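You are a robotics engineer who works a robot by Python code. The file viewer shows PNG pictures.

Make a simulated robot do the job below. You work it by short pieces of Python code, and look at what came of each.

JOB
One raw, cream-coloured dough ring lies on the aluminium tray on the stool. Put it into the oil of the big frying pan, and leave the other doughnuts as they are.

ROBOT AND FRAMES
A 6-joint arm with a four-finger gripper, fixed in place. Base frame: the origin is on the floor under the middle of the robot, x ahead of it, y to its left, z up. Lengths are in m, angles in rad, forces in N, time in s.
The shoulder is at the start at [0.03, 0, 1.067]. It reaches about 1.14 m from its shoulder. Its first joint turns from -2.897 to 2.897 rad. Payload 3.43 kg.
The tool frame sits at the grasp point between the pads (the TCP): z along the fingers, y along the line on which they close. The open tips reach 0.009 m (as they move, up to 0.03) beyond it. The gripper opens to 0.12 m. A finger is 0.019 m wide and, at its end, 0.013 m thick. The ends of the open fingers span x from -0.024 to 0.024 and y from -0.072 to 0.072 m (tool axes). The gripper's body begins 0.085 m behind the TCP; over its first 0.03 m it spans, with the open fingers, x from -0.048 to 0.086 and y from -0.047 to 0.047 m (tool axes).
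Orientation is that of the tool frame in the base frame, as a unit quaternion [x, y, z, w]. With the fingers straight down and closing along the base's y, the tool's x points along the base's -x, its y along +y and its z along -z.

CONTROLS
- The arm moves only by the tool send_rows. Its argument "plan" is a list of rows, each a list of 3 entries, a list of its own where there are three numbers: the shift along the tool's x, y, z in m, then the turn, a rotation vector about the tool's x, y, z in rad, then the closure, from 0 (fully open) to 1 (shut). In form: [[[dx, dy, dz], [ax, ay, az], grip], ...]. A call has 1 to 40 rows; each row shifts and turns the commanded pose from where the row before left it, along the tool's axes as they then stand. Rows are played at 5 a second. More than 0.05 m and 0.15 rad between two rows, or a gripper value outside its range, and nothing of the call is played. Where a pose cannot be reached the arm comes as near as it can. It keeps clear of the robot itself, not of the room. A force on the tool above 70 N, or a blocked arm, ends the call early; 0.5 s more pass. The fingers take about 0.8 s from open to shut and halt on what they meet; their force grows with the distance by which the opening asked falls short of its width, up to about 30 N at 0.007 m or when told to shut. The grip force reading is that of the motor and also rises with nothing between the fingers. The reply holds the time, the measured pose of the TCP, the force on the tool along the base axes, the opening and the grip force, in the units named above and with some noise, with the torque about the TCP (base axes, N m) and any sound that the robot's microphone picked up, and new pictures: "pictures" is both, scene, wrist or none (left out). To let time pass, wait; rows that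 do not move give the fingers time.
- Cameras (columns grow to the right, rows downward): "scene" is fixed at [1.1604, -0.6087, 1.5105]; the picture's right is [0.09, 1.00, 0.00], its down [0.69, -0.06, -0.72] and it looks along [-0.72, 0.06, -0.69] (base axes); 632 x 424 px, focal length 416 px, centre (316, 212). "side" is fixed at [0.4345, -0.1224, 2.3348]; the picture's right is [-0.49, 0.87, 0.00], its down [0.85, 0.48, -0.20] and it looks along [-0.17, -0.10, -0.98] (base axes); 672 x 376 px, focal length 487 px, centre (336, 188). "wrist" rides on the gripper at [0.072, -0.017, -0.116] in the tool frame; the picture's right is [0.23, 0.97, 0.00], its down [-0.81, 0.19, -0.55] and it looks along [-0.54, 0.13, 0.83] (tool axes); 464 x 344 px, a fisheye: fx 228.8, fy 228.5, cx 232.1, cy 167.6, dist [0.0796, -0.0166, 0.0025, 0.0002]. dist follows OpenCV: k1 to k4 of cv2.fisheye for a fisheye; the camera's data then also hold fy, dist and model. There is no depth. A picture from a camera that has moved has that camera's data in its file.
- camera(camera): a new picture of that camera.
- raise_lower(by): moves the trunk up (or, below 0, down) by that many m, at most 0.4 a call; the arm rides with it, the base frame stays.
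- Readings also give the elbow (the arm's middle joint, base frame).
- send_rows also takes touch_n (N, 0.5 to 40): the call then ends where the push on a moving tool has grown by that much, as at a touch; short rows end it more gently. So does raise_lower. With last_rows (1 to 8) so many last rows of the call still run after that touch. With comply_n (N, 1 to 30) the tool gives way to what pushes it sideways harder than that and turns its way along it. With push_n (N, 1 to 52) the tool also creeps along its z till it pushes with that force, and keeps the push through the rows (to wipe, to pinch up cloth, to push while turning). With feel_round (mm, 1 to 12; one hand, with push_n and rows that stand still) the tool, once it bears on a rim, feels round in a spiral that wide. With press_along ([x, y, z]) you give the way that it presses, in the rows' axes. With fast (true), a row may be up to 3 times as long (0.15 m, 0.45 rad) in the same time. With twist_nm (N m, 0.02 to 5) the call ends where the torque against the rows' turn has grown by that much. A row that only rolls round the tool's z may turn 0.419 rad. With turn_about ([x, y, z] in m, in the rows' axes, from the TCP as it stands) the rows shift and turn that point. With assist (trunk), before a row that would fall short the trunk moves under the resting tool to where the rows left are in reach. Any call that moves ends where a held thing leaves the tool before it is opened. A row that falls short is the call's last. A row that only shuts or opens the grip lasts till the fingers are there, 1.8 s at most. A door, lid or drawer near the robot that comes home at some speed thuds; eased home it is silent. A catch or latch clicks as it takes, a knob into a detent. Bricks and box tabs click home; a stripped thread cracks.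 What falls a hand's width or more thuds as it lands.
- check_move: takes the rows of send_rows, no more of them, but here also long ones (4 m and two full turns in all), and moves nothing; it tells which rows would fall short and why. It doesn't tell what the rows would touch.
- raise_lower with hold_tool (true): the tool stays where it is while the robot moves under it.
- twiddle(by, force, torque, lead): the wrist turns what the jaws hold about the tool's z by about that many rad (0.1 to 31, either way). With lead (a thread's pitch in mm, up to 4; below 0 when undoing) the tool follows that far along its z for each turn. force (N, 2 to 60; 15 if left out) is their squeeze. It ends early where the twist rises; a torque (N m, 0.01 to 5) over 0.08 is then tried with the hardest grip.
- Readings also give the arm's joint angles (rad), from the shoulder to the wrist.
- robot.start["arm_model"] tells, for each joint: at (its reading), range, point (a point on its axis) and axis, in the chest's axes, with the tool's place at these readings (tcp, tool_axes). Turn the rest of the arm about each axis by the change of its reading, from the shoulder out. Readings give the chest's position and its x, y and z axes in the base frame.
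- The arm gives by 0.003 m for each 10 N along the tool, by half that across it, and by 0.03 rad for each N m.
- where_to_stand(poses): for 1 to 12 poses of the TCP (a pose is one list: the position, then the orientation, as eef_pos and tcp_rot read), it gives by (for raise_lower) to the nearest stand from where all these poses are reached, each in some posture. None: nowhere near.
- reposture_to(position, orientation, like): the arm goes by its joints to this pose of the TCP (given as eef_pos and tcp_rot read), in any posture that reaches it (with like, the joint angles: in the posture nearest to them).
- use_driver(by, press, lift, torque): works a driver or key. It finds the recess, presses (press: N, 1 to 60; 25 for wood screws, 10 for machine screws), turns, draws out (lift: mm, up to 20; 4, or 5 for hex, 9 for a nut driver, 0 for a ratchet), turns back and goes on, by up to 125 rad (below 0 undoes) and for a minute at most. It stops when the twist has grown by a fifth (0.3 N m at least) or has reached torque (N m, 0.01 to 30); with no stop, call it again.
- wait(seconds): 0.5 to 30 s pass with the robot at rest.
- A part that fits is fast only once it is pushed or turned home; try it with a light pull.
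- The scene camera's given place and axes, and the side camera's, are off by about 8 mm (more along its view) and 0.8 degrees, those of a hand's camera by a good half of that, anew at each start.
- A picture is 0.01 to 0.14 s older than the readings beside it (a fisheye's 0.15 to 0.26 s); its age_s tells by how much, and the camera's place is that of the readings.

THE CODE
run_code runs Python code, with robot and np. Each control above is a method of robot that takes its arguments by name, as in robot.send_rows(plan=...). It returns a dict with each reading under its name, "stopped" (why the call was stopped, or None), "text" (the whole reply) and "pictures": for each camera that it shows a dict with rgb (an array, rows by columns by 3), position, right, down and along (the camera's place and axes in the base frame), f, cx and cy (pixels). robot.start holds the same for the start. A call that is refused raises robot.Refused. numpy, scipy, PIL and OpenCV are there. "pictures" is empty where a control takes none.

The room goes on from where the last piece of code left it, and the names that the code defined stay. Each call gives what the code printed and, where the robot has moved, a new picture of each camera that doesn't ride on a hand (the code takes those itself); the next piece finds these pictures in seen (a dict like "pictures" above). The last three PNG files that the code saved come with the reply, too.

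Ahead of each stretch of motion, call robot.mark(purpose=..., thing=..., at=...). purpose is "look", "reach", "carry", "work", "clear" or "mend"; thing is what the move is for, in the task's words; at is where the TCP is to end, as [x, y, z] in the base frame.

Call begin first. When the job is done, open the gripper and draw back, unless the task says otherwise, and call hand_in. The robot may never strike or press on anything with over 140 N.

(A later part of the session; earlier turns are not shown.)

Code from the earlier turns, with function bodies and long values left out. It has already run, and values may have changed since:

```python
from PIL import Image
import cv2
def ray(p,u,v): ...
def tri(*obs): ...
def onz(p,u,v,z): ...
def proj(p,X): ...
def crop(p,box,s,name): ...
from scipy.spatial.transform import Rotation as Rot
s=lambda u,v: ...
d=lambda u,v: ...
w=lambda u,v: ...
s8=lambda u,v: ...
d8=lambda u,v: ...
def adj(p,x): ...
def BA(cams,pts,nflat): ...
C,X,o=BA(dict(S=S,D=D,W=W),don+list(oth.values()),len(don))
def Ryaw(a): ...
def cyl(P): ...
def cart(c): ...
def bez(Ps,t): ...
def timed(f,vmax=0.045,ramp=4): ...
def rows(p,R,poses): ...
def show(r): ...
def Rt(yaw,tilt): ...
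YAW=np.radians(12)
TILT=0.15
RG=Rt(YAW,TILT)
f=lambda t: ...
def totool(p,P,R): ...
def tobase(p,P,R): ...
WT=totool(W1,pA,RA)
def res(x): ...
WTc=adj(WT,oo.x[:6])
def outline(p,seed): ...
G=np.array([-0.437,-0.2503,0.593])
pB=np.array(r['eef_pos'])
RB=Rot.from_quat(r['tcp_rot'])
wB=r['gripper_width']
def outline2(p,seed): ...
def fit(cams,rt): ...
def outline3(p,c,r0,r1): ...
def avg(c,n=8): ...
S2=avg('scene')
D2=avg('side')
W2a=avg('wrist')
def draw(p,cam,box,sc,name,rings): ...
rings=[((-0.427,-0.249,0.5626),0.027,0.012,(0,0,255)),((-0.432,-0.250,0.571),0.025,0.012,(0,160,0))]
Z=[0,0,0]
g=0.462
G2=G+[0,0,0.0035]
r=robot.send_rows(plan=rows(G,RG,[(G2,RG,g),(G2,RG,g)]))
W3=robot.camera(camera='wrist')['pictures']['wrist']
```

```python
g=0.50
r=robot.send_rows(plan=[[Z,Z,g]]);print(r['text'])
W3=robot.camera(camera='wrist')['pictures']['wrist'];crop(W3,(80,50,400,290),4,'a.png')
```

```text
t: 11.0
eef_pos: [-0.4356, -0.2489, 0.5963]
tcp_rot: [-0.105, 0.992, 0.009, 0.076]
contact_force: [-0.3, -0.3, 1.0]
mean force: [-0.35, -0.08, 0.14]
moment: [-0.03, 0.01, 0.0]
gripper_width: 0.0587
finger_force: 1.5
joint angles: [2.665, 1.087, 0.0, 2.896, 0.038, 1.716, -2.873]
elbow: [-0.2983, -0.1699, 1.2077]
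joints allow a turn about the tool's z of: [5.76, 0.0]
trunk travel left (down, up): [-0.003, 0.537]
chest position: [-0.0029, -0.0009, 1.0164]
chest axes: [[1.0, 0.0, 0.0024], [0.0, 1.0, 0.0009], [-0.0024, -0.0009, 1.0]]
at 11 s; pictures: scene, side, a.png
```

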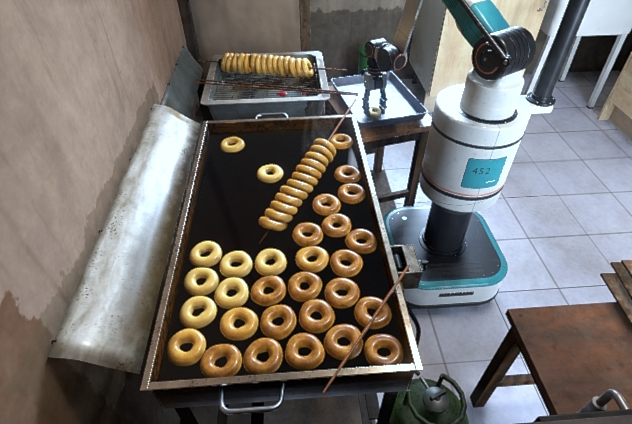

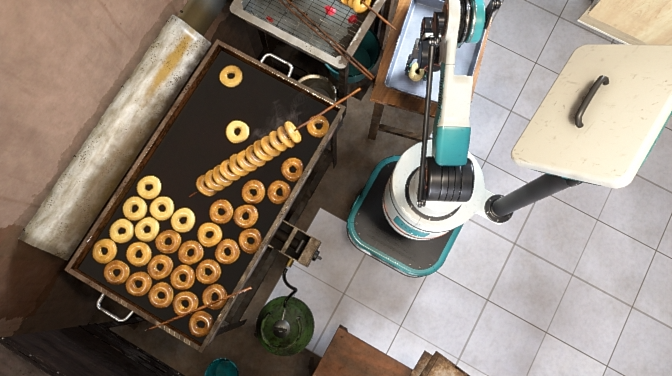

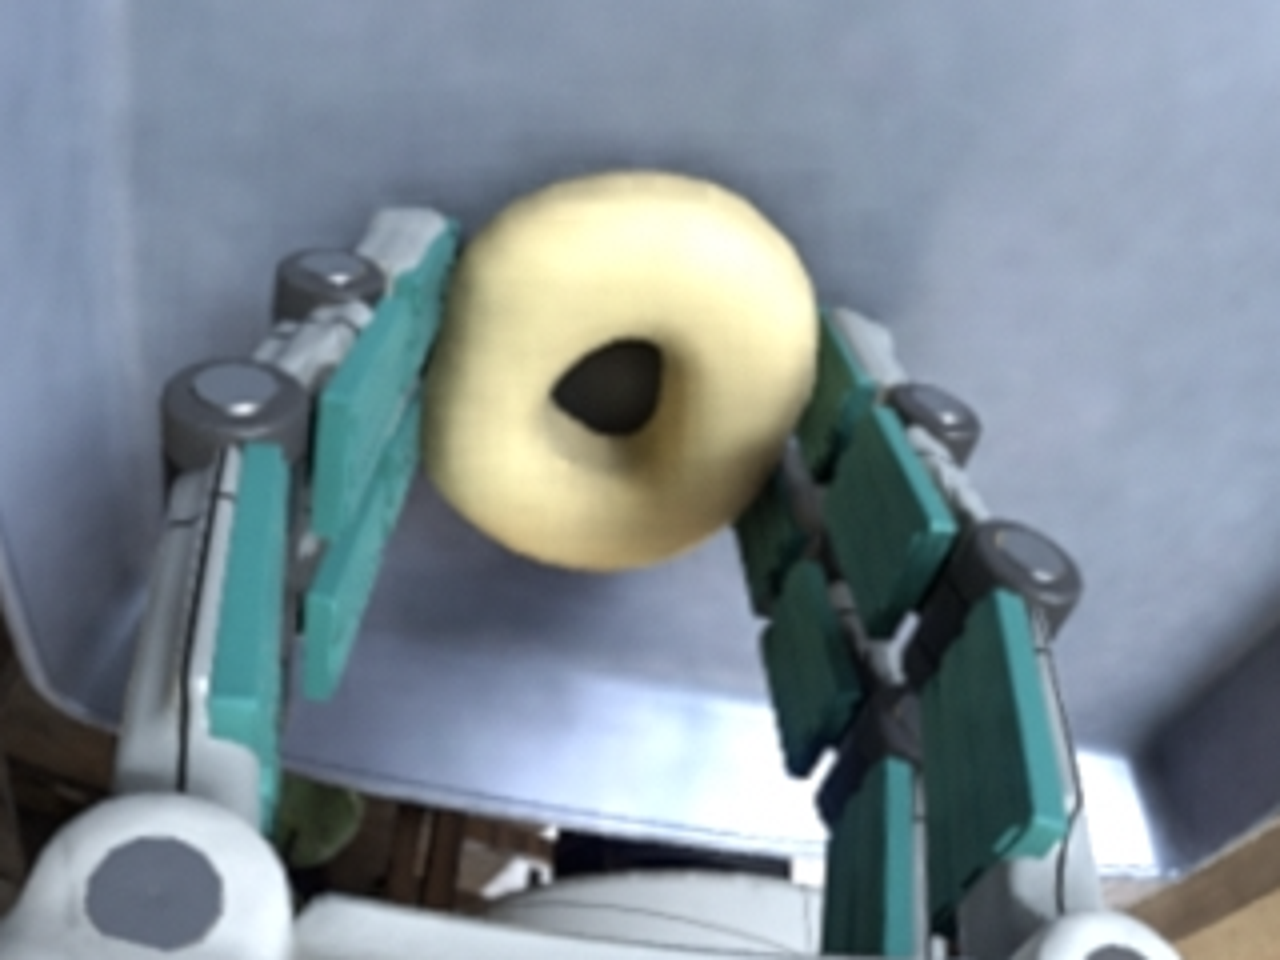

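```python
DROP=np.array([0.005,-0.655,0.742])
robot.mark(purpose="carry",thing="raw dough ring",at=DROP.tolist())
UP=np.array([-0.448,-0.249,0.655])
r=robot.send_rows(plan=rows(G2,RG,[(G2+(UP-G2)*u,RG,g) for u in (0.1,0.35,0.7,1.0)]));print(r['text'])
pC=np.array(r['eef_pos']);RC=Rot.from_quat(r['tcp_rot'])
W4=robot.camera(camera='wrist')['pictures']['wrist'];crop(W4,(80,50,400,290),4,'a.png')
S4=avg('scene',4);crop(S4,(330,20,430,135),9,'b.png')
```

```text
t: 12.2
eef_pos: [-0.4457, -0.2489, 0.6546]
tcp_rot: [-0.105, 0.992, 0.009, 0.076]
contact_force: [-0.1, -0.1, 0.2]
moment: [0.01, 0.05, 0.01]
gripper_width: 0.0587
finger_force: 1.4
joint angles: [2.677, 0.953, 0.0, 2.791, 0.037, 1.716, -2.883]
elbow: [-0.2715, -0.1524, 1.2565]
joints allow a turn about the tool's z of: [5.76, 0.0]
trunk travel left (down, up): [-0.003, 0.537]
chest position: [-0.0028, -0.0008, 1.0164]
chest axes: [[1.0, 0.0, 0.0024], [0.0, 1.0, 0.0008], [-0.0024, -0.0008, 1.0]]
scene [0. 0. 0.]
at 12 s; pictures: scene, side, a.png, b.png
```

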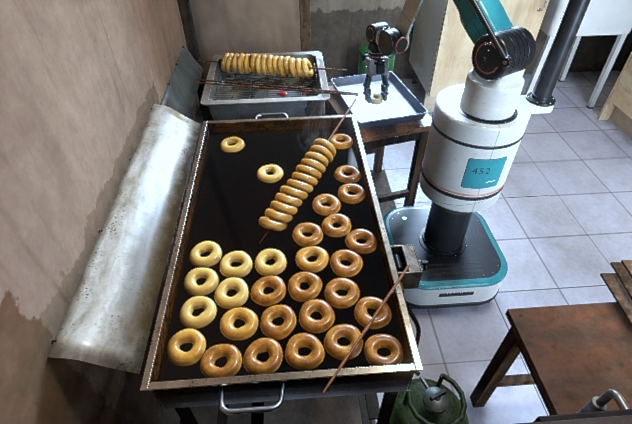

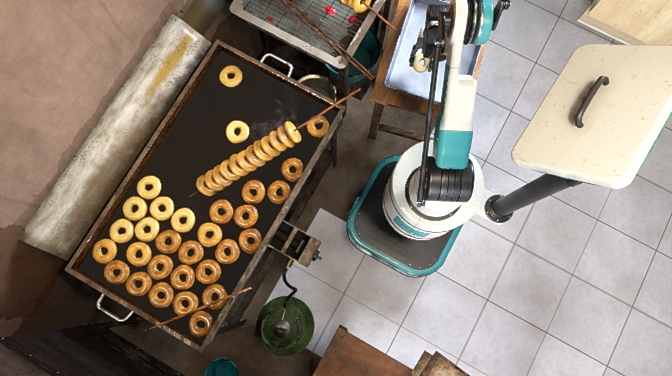

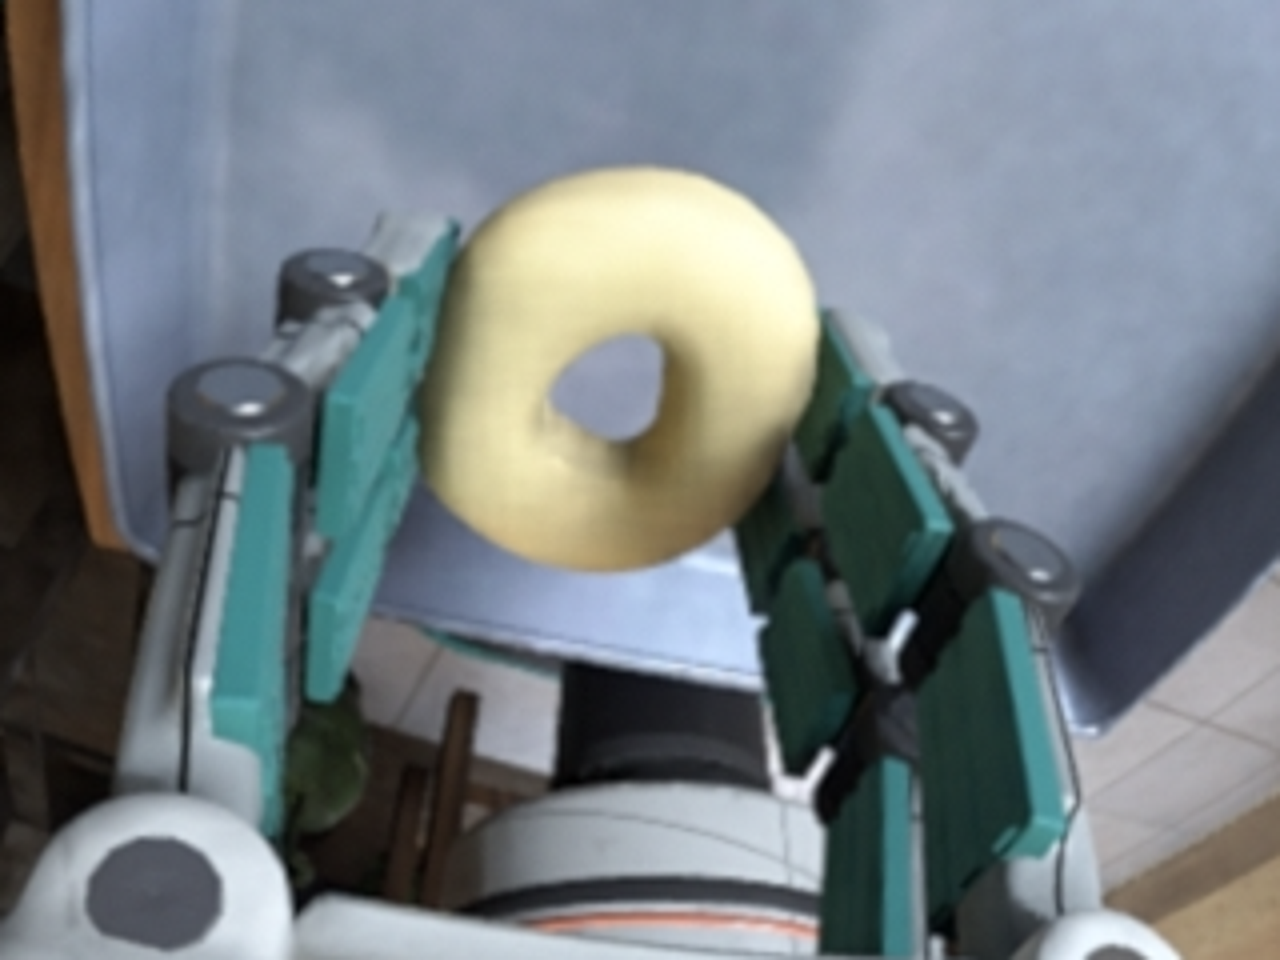

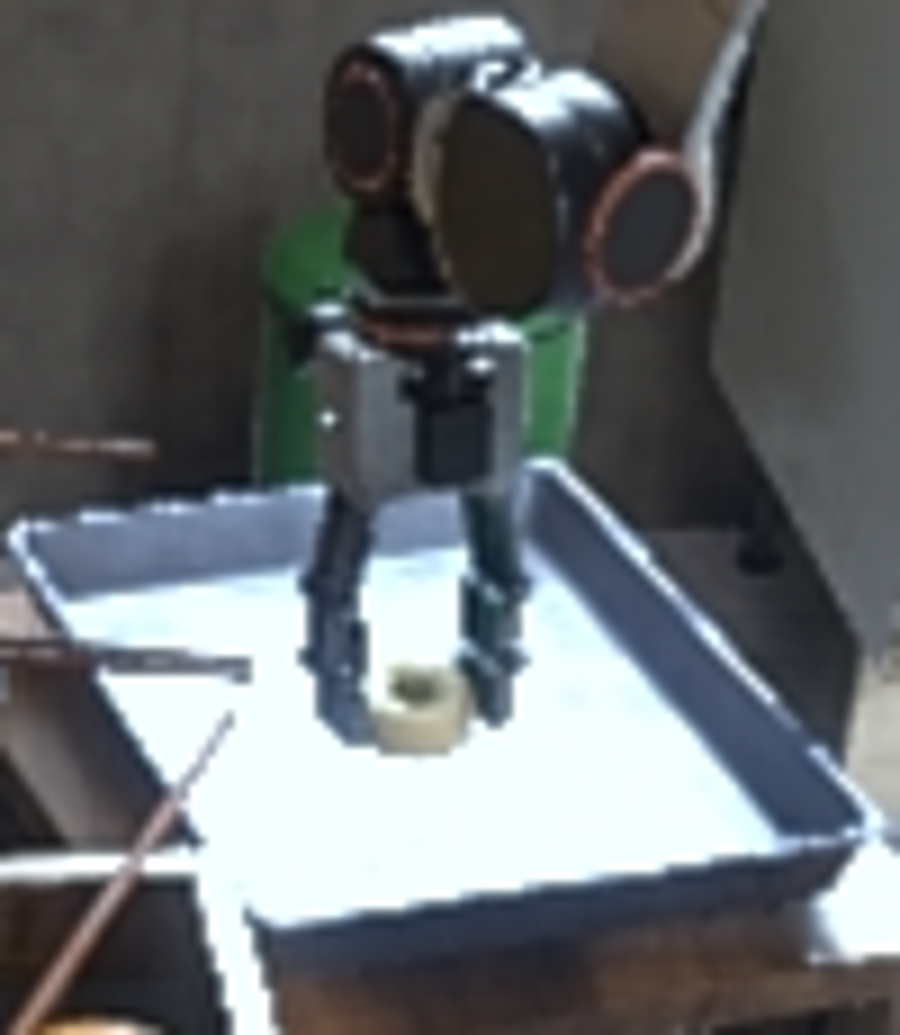

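```python
print('oil corner',tri((C['S'],*s(314,139)),(C['D'],*d(641,122))))
print('skewer entry',tri((C['S'],*s(517,574)),(C['D'],*d(516,707))))
print('top skewered doughnut',tri((C['S'],*s(785,185)),(C['D'],*d(930,447)),(C['W'],*w(757,267))))
print('bundle tip',tri((C['S'],*s8(383,317)),(C['D'],*d8(100,632))))
HOV=np.array([0.005,-0.66,0.785])
ctrl=[UP,[-0.47,-0.245,0.85],[-0.45,-0.25,0.93],[-0.2,-0.48,0.90],[0.005,-0.66,0.93],HOV]
f=lambda t:bez(ctrl,t)
poses=[]
for t in timed(f,vmax=0.038,ramp=4):
    P=f(t);u=np.clip((P[1]-UP[1])/(HOV[1]-UP[1]),0,1)
    poses.append((P,Rt(YAW,TILT*(1-u)),g));print(P)
planC=rows(UP,RG,poses)
print(robot.check_move(plan=planC+[[[0,0,0.05],Z,g]])['text'])
im=cv2.resize(seen['side']['rgb'],None,fx=4,fy=4,interpolation=cv2.INTER_CUBIC)
cv2.polylines(im,[np.array([proj(C['D'],[HOV[0]+0.04*np.cos(a),HOV[1]+0.04*np.sin(a),0.71])*4 for a in np.linspace(0,6.28,30)]).astype(int)],True,(0,255,0),2)
Image.fromarray(im[0:900,600:1800]).save('a.png')
```

```text
oil corner (array([-0.0947, -0.8998,  0.7107]), [0.0005, 0.0005])
skewer entry (array([ 0.4153, -0.714 ,  0.6981]), [0.0002, 0.0002])
top skewered doughnut (array([ 0.0521, -0.5078,  0.7425]), [0.0033, 0.0012, 0.0023])
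bundle tip (array([-0.2436, -0.3587,  0.7594]), [0.001, 0.001])
[-0.4487 -0.2489  0.6615]
[-0.4503 -0.2486  0.6773]
[-0.4523 -0.2485  0.7024]
[-0.4532 -0.2495  0.7369]
[-0.4502 -0.2537  0.7739]
[-0.4405 -0.2633  0.8085]
[-0.423  -0.2792  0.8372]
[-0.4001 -0.2997  0.8582]
[-0.3744 -0.3226  0.8728]
[-0.3476 -0.3464  0.8829]
[-0.3201 -0.3708  0.8899]
[-0.2925 -0.3954  0.8946]
[-0.2647 -0.4202  0.8976]
[-0.2368 -0.445   0.8991]
[-0.2089 -0.4698  0.8994]
[-0.181  -0.4947  0.8983]
[-0.1532 -0.5195  0.896 ]
[-0.1255 -0.5442  0.8922]
[-0.0979 -0.5687  0.8866]
[-0.0707 -0.593   0.8785]
[-0.0442 -0.6165  0.8666]
[-0.0198 -0.6381  0.8487]
[-0.0031 -0.6529  0.825 ]
[ 0.0035 -0.6587  0.8035]
[ 0.0049 -0.6599  0.7897]
[ 0.005 -0.66   0.785]
every row is in reach
at 12 s; pictures: scene, side, a.png
```

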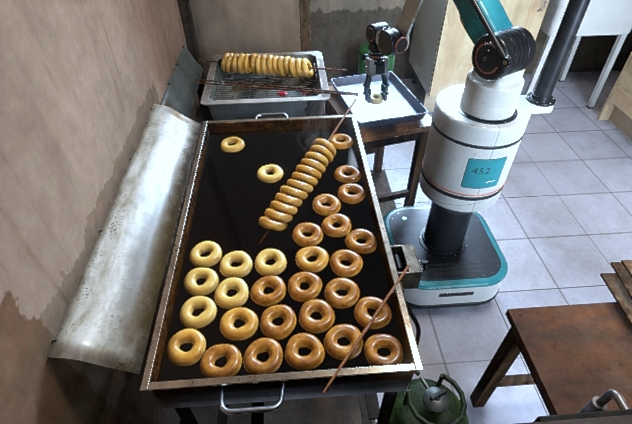

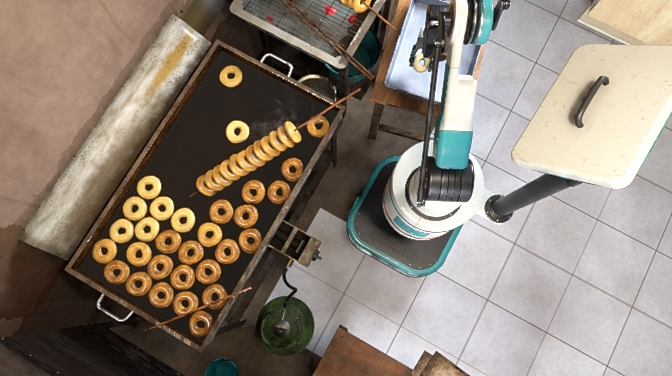

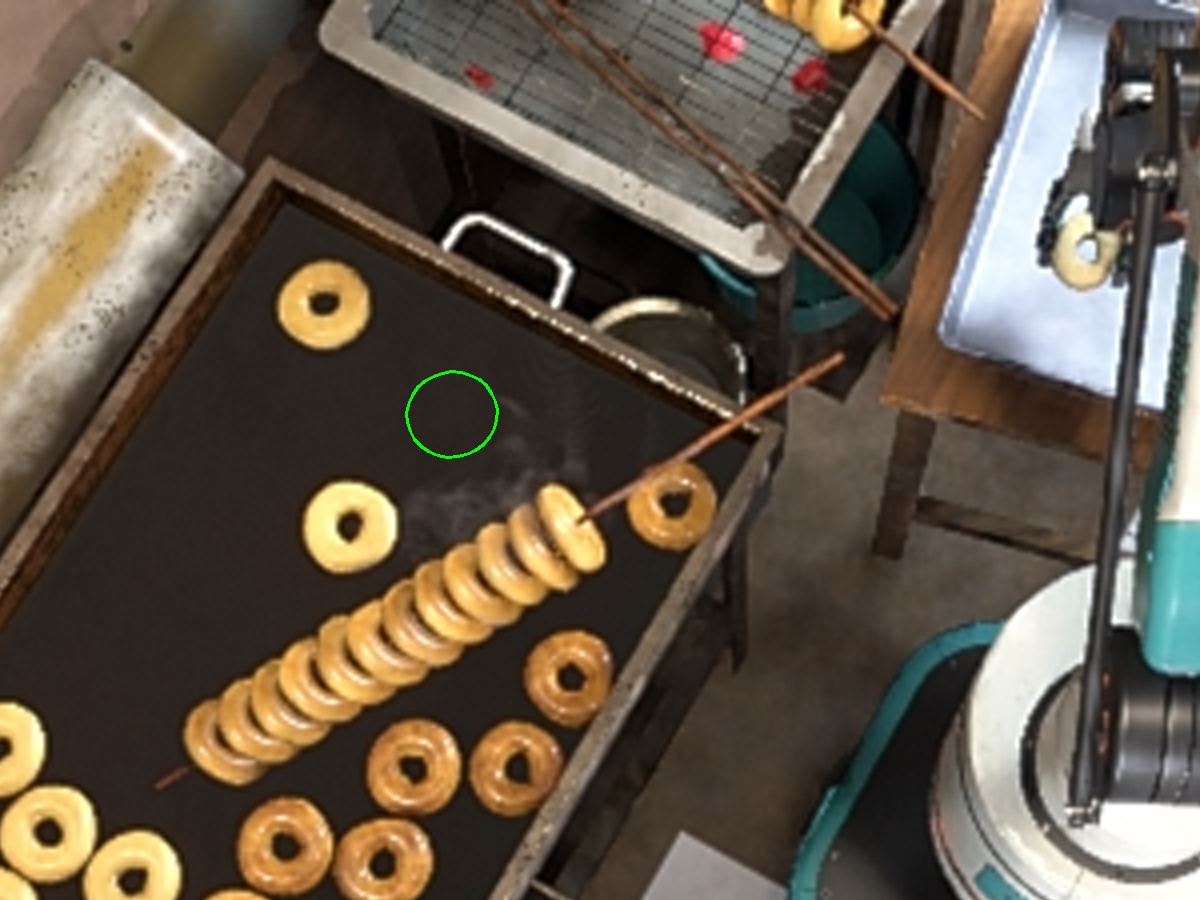

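```python
robot.mark(purpose="carry",thing="raw dough ring",at=[0.005,-0.66,0.745])
r=robot.send_rows(plan=planC);print(r['text'])
pE=np.array(r['eef_pos']);RE=Rot.from_quat(r['tcp_rot'])
W5=avg('wrist',4);crop(W5,(0,0,464,344),3,'a.png')
S5=avg('scene',4);crop(S5,(190,60,370,200),7,'b.png')
D5=avg('side',4);crop(D5,(190,10,370,160),7,'c.png')
```

```text
t: 18.2
eef_pos: [0.0065, -0.6581, 0.7841]
tcp_rot: [-0.106, 0.994, 0.0, 0.002]
contact_force: [-0.3, 0.8, -0.6]
moment: [0.01, 0.01, 0.0]
gripper_width: 0.0587
finger_force: 0.5
joint angles: [1.609, 0.785, 0.0, 2.391, 0.003, 1.567, -1.819]
elbow: [0.0174, -0.2941, 1.3114]
joints allow a turn about the tool's z of: [4.712, -1.047]
trunk travel left (down, up): [-0.003, 0.537]
chest position: [0.0, -0.0024, 1.0168]
chest axes: [[1.0, 0.0, -0.0002], [0.0, 1.0, 0.0027], [0.0002, -0.0027, 1.0]]
wrist [0. 0. 0.]
scene [0. 0. 0.]
side [0. 0. 0.]
at 18 s; pictures: scene, side, a.png, b.png, c.png
```

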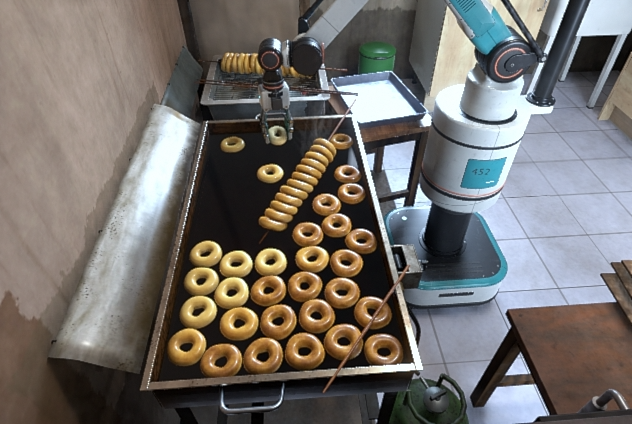

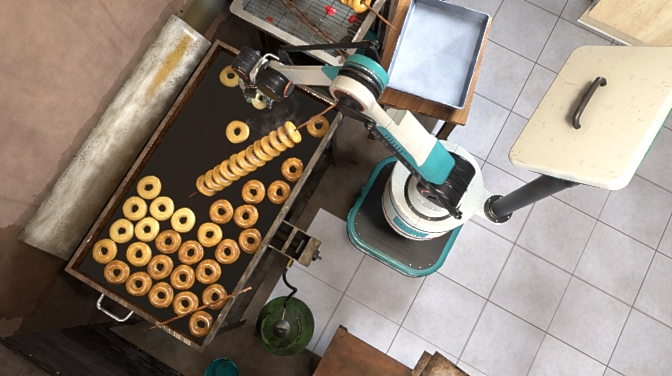

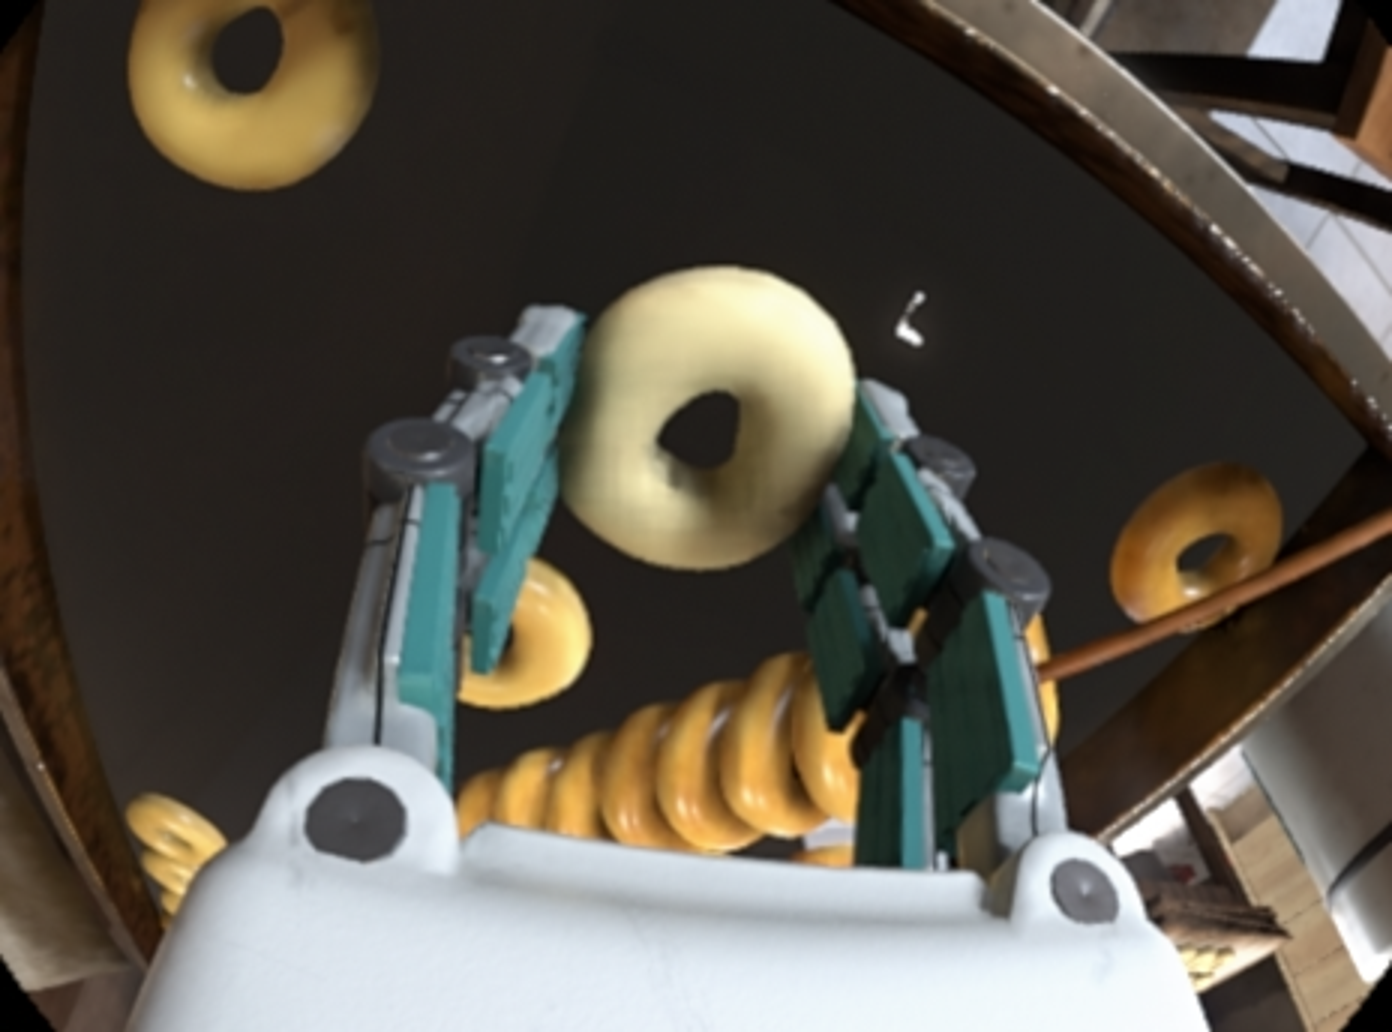

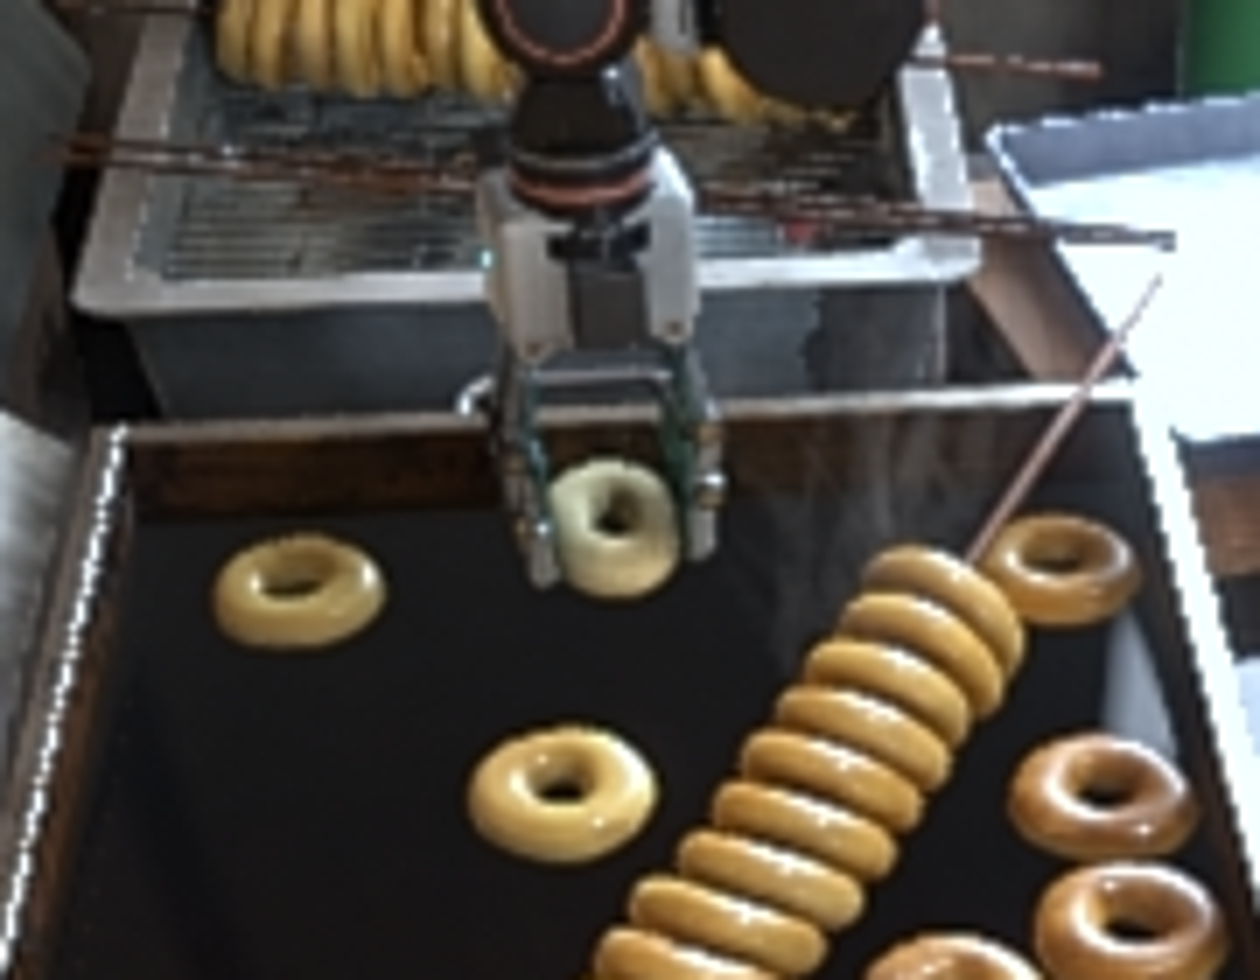

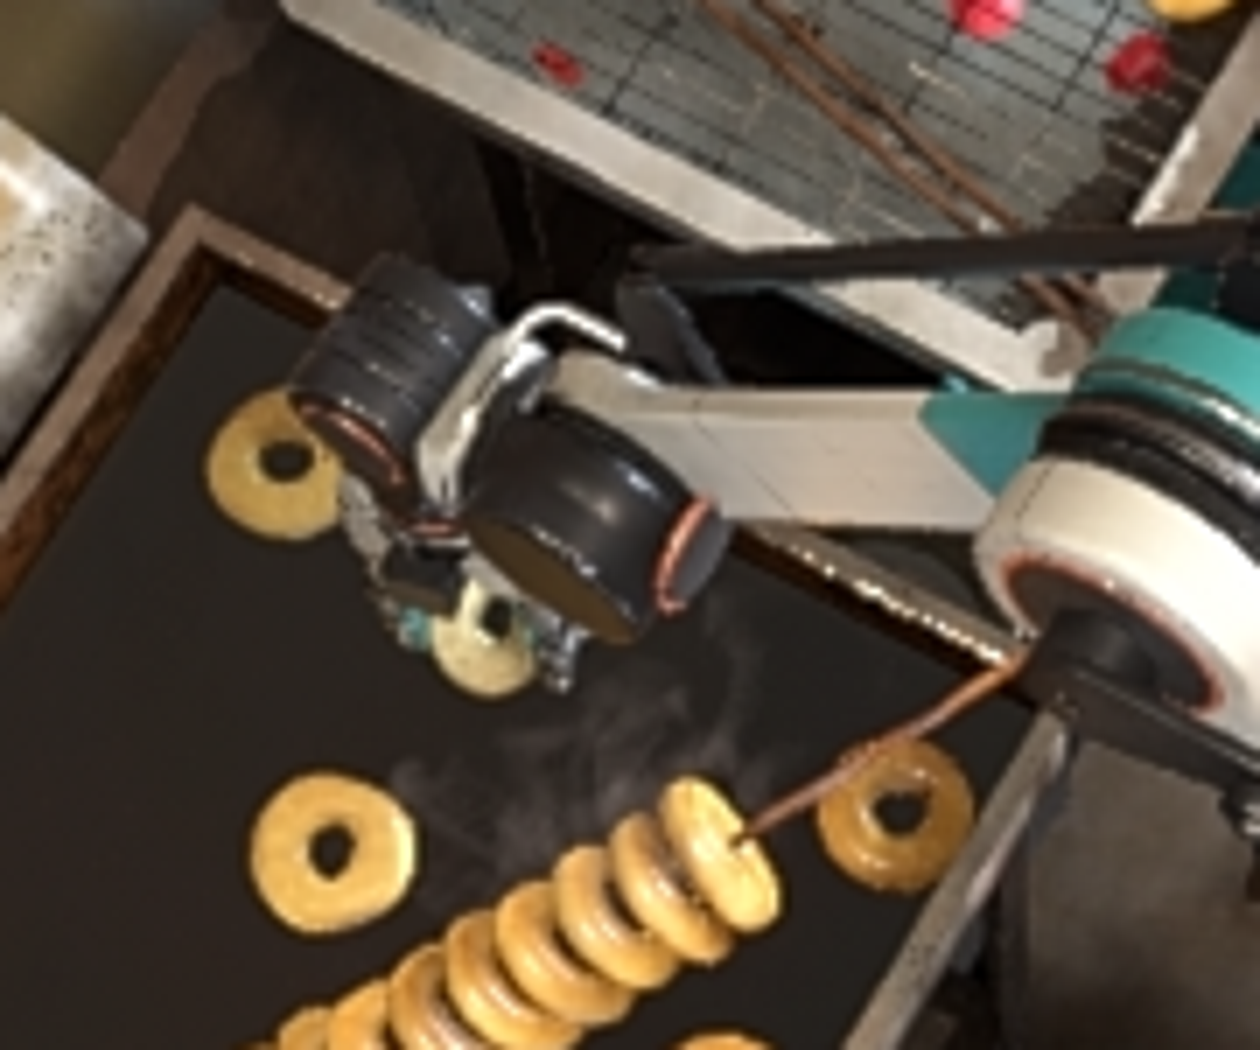

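```python
s7=lambda u,v:(190+u/7,60+v/7); d7=lambda u,v:(190+u/7,10+v/7)
Wc=tobase(WTc,pE,RE)
a=tri((C['S'],*s7(299,591)),(C['D'],*d7(285,463)))[0];b=tri((C['S'],*s7(1060,569)),(C['D'],*d7(895,815)))[0];print(a,b,np.linalg.norm(a-b))
for cam in (W5,Wc):
  for z in (0.705,0.71,0.715,0.72):
    A=onz(cam,254/3,62/3,z);B=onz(cam,1199/3,547/3,z)
    print(z,A,B,round(np.linalg.norm(A-B),4),'walls',np.round([onz(cam,u/3,v/3,z)[1] for u,v in [(27,150),(22,300),(35,480),(70,650),(1368,440),(1290,535),(1120,703),(1065,752)]],3))
for sg in (-1,1):
    print((proj(C['S'],pE+RE.apply([-0.024,sg*0.0355,0.0285]))-(190,60))*7)
print('ring',tri((C['S'],*s7(614,528)),(Wc,706/3,418/3)))
print('oil line back wall',[onz(C['S'],*s7(300,514),z) for z in (0.705,0.71,0.715)],'rim',onz(C['S'],*s7(300,437),0.756))
```

```text
[-0.0274 -0.8127  0.7123] [-0.0137 -0.4473  0.714 ] 0.36566068971110366
0.705 [-0.0249 -0.8139  0.705 ] [-0.0129 -0.4351  0.705 ] 0.379 walls [-0.904 -0.905 -0.908 -0.908 -0.389 -0.389 -0.392 -0.392]
0.71 [-0.0258 -0.8108  0.71  ] [-0.0141 -0.4416  0.71  ] 0.3694 walls [-0.899 -0.9   -0.902 -0.902 -0.397 -0.397 -0.4   -0.399]
0.715 [-0.0267 -0.8076  0.715 ] [-0.0153 -0.4482  0.715 ] 0.3596 walls [-0.893 -0.894 -0.897 -0.897 -0.404 -0.404 -0.407 -0.407]
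0.72 [-0.0276 -0.8045  0.72  ] [-0.0166 -0.4548  0.72  ] 0.3499 walls [-0.888 -0.889 -0.891 -0.891 -0.412 -0.412 -0.415 -0.414]
0.705 [-0.0247 -0.8099  0.705 ] [-0.0168 -0.4436  0.705 ] 0.3664 walls [-0.898 -0.899 -0.902 -0.902 -0.401 -0.4   -0.4   -0.399]
0.71 [-0.0257 -0.8067  0.71  ] [-0.018  -0.4502  0.71  ] 0.3566 walls [-0.892 -0.894 -0.896 -0.897 -0.409 -0.408 -0.408 -0.406]
0.715 [-0.0267 -0.8036  0.715 ] [-0.0192 -0.4567  0.715 ] 0.347 walls [-0.887 -0.888 -0.891 -0.891 -0.417 -0.415 -0.416 -0.414]
0.72 [-0.0276 -0.8004  0.72  ] [-0.0204 -0.4632  0.72  ] 0.3373 walls [-0.882 -0.883 -0.885 -0.886 -0.424 -0.423 -0.423 -0.422]
[550.2509 579.5682]
[701.7497 554.134 ]
ring (array([ 0.0002, -0.6587,  0.7573]), [0.0003, 0.0003])
oil line back wall [array([-0.1054, -0.818 ,  0.705 ]), array([-0.0976, -0.8167,  0.71  ]), array([-0.0898, -0.8155,  0.715 ])] rim [-0.0937 -0.8099  0.756 ]
at 18 s; pictures: none, as the robot has not moved
```

```python
RV=Rt(YAW,0)
LOW=np.array([0.005,-0.66,0.7475])
r=robot.send_rows(plan=rows(HOV,RV,[(HOV+(LOW-HOV)*u,RV,g) for u in (0.2,0.55,0.82,0.95,1.0)]));print(r['text'])
pF=np.array(r['eef_pos']);RF=Rot.from_quat(r['tcp_rot'])
W6=avg('wrist',2);crop(W6,(0,0,464,344),3,'a.png')
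S6=avg('scene',2);crop(S6,(210,90,340,200),9,'b.png')
```

```text
t: 19.5
eef_pos: [0.006, -0.6595, 0.7476]
tcp_rot: [-0.106, 0.994, 0.0, 0.002]
contact_force: [-0.5, -0.1, -0.3]
moment: [0.01, 0.01, -0.05]
gripper_width: 0.0587
finger_force: 1.1
joint angles: [1.609, 0.853, 0.0, 2.456, 0.003, 1.567, -1.82]
elbow: [0.0182, -0.309, 1.2921]
joints allow a turn about the tool's z of: [4.712, -1.047]
trunk travel left (down, up): [-0.003, 0.537]
chest position: [0.0, -0.0025, 1.0168]
chest axes: [[1.0, 0.0, -0.0002], [0.0, 1.0, 0.0028], [0.0002, -0.0028, 1.0]]
wrist [0. 0. 0.]
scene [0. 0. 0.]
at 20 s; pictures: scene, side, a.png, b.png
```

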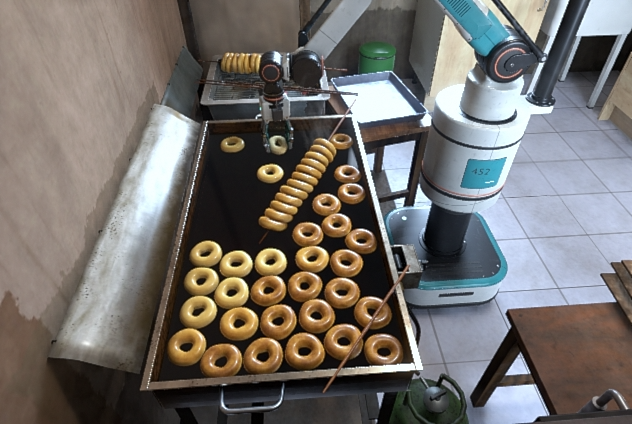

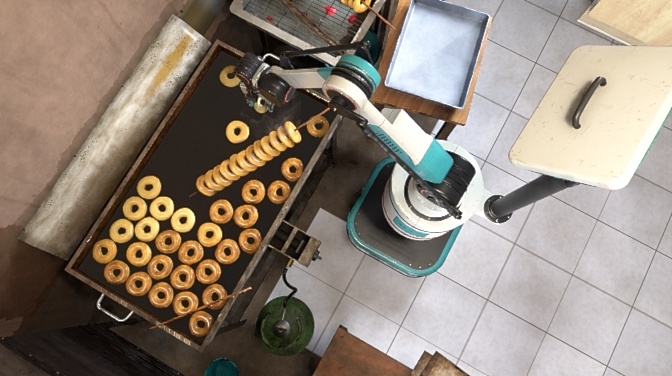

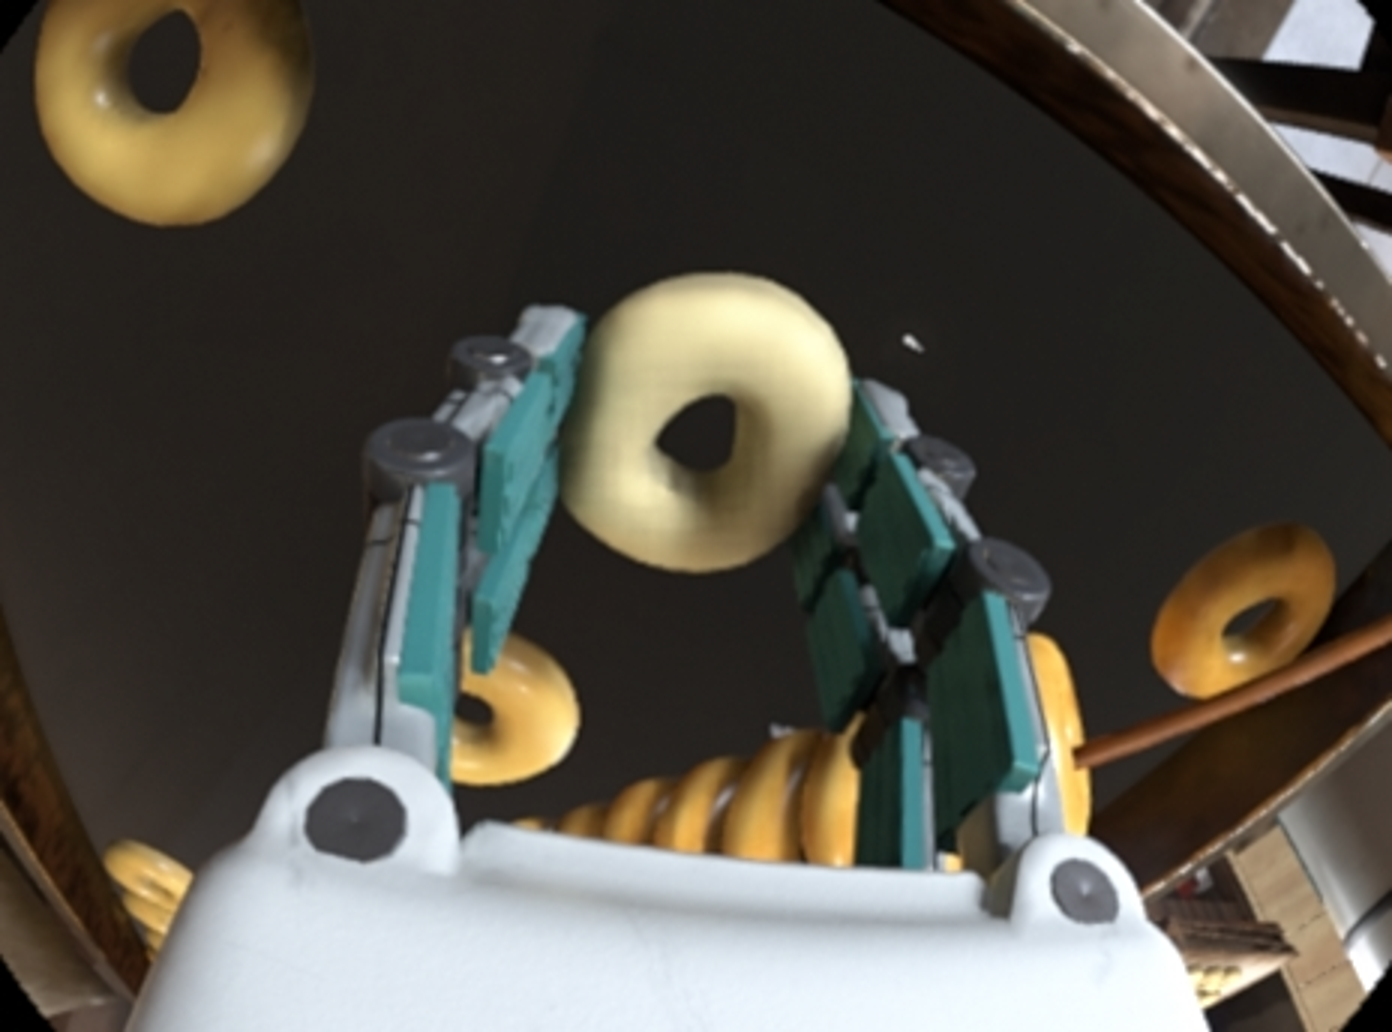

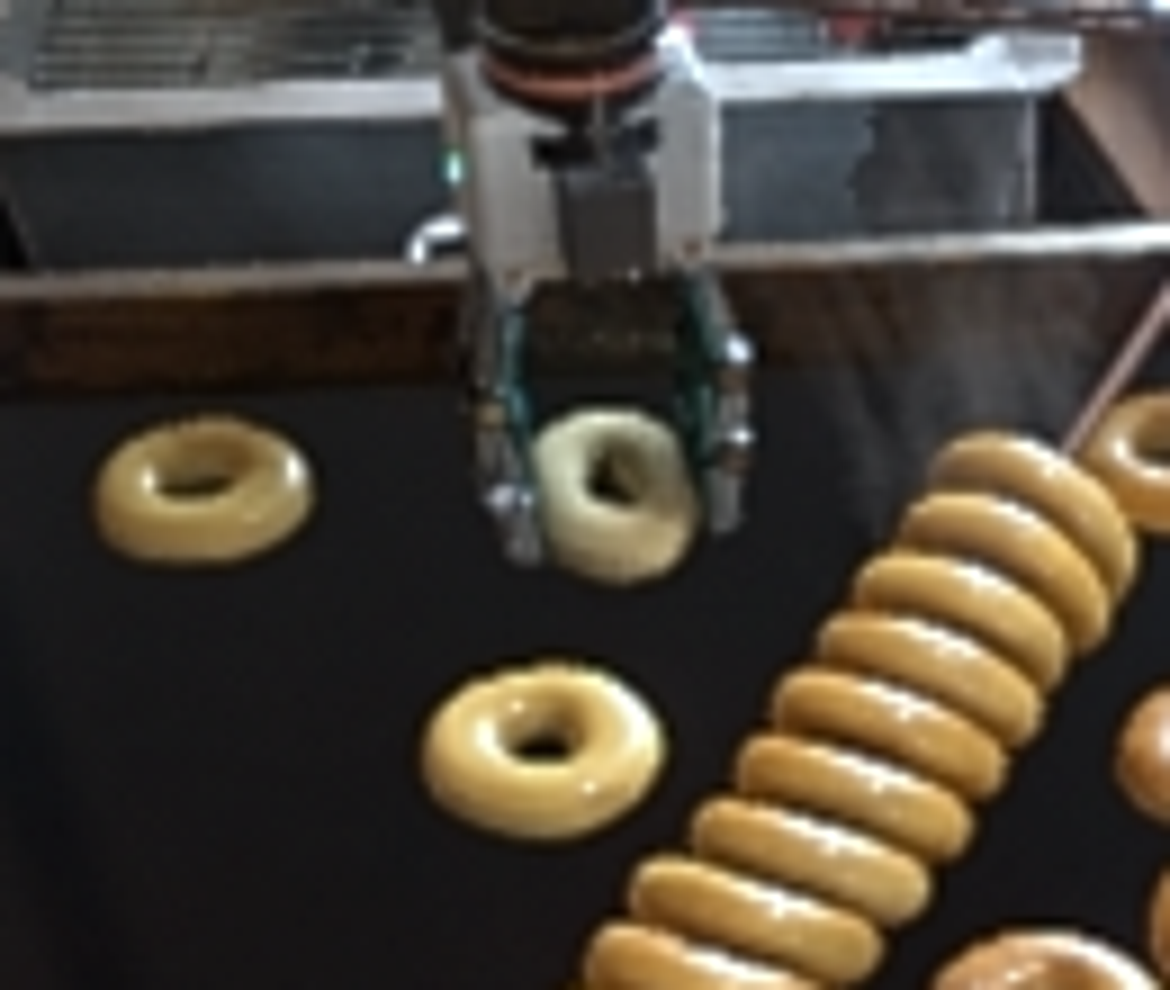

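```python
END=np.array([0.01,-0.64,0.96])
robot.mark(purpose="clear",thing="raw dough ring",at=END.tolist())
r=robot.send_rows(plan=[[Z,Z,0.44],[Z,Z,0.36],[Z,Z,0.25]]);print(r['text'])
W7=robot.camera(camera='wrist')['pictures']['wrist'];crop(W7,(0,0,464,344),3,'a.png')
S7=robot.camera(camera='scene')['pictures']['scene'];crop(S7,(210,90,340,200),9,'b.png')
```

```text
t: 21.1
eef_pos: [0.0058, -0.6594, 0.7481]
tcp_rot: [-0.106, 0.994, 0.002, 0.001]
contact_force: [0.0, 0.4, -0.5]
mean force: [-0.2, -0.08, -0.32]
moment: [0.02, 0.06, 0.0]
gripper_width: 0.0895
finger_force: 0.0
joint angles: [1.609, 0.855, 0.0, 2.454, 0.003, 1.571, -1.82]
elbow: [0.017, -0.3132, 1.2893]
joints allow a turn about the tool's z of: [4.712, -1.047]
trunk travel left (down, up): [-0.003, 0.537]
chest position: [0.0, -0.0024, 1.0168]
chest axes: [[1.0, 0.0, -0.0002], [0.0, 1.0, 0.0028], [0.0002, -0.0028, 1.0]]
at 21 s; pictures: scene, side, a.png, b.png
```

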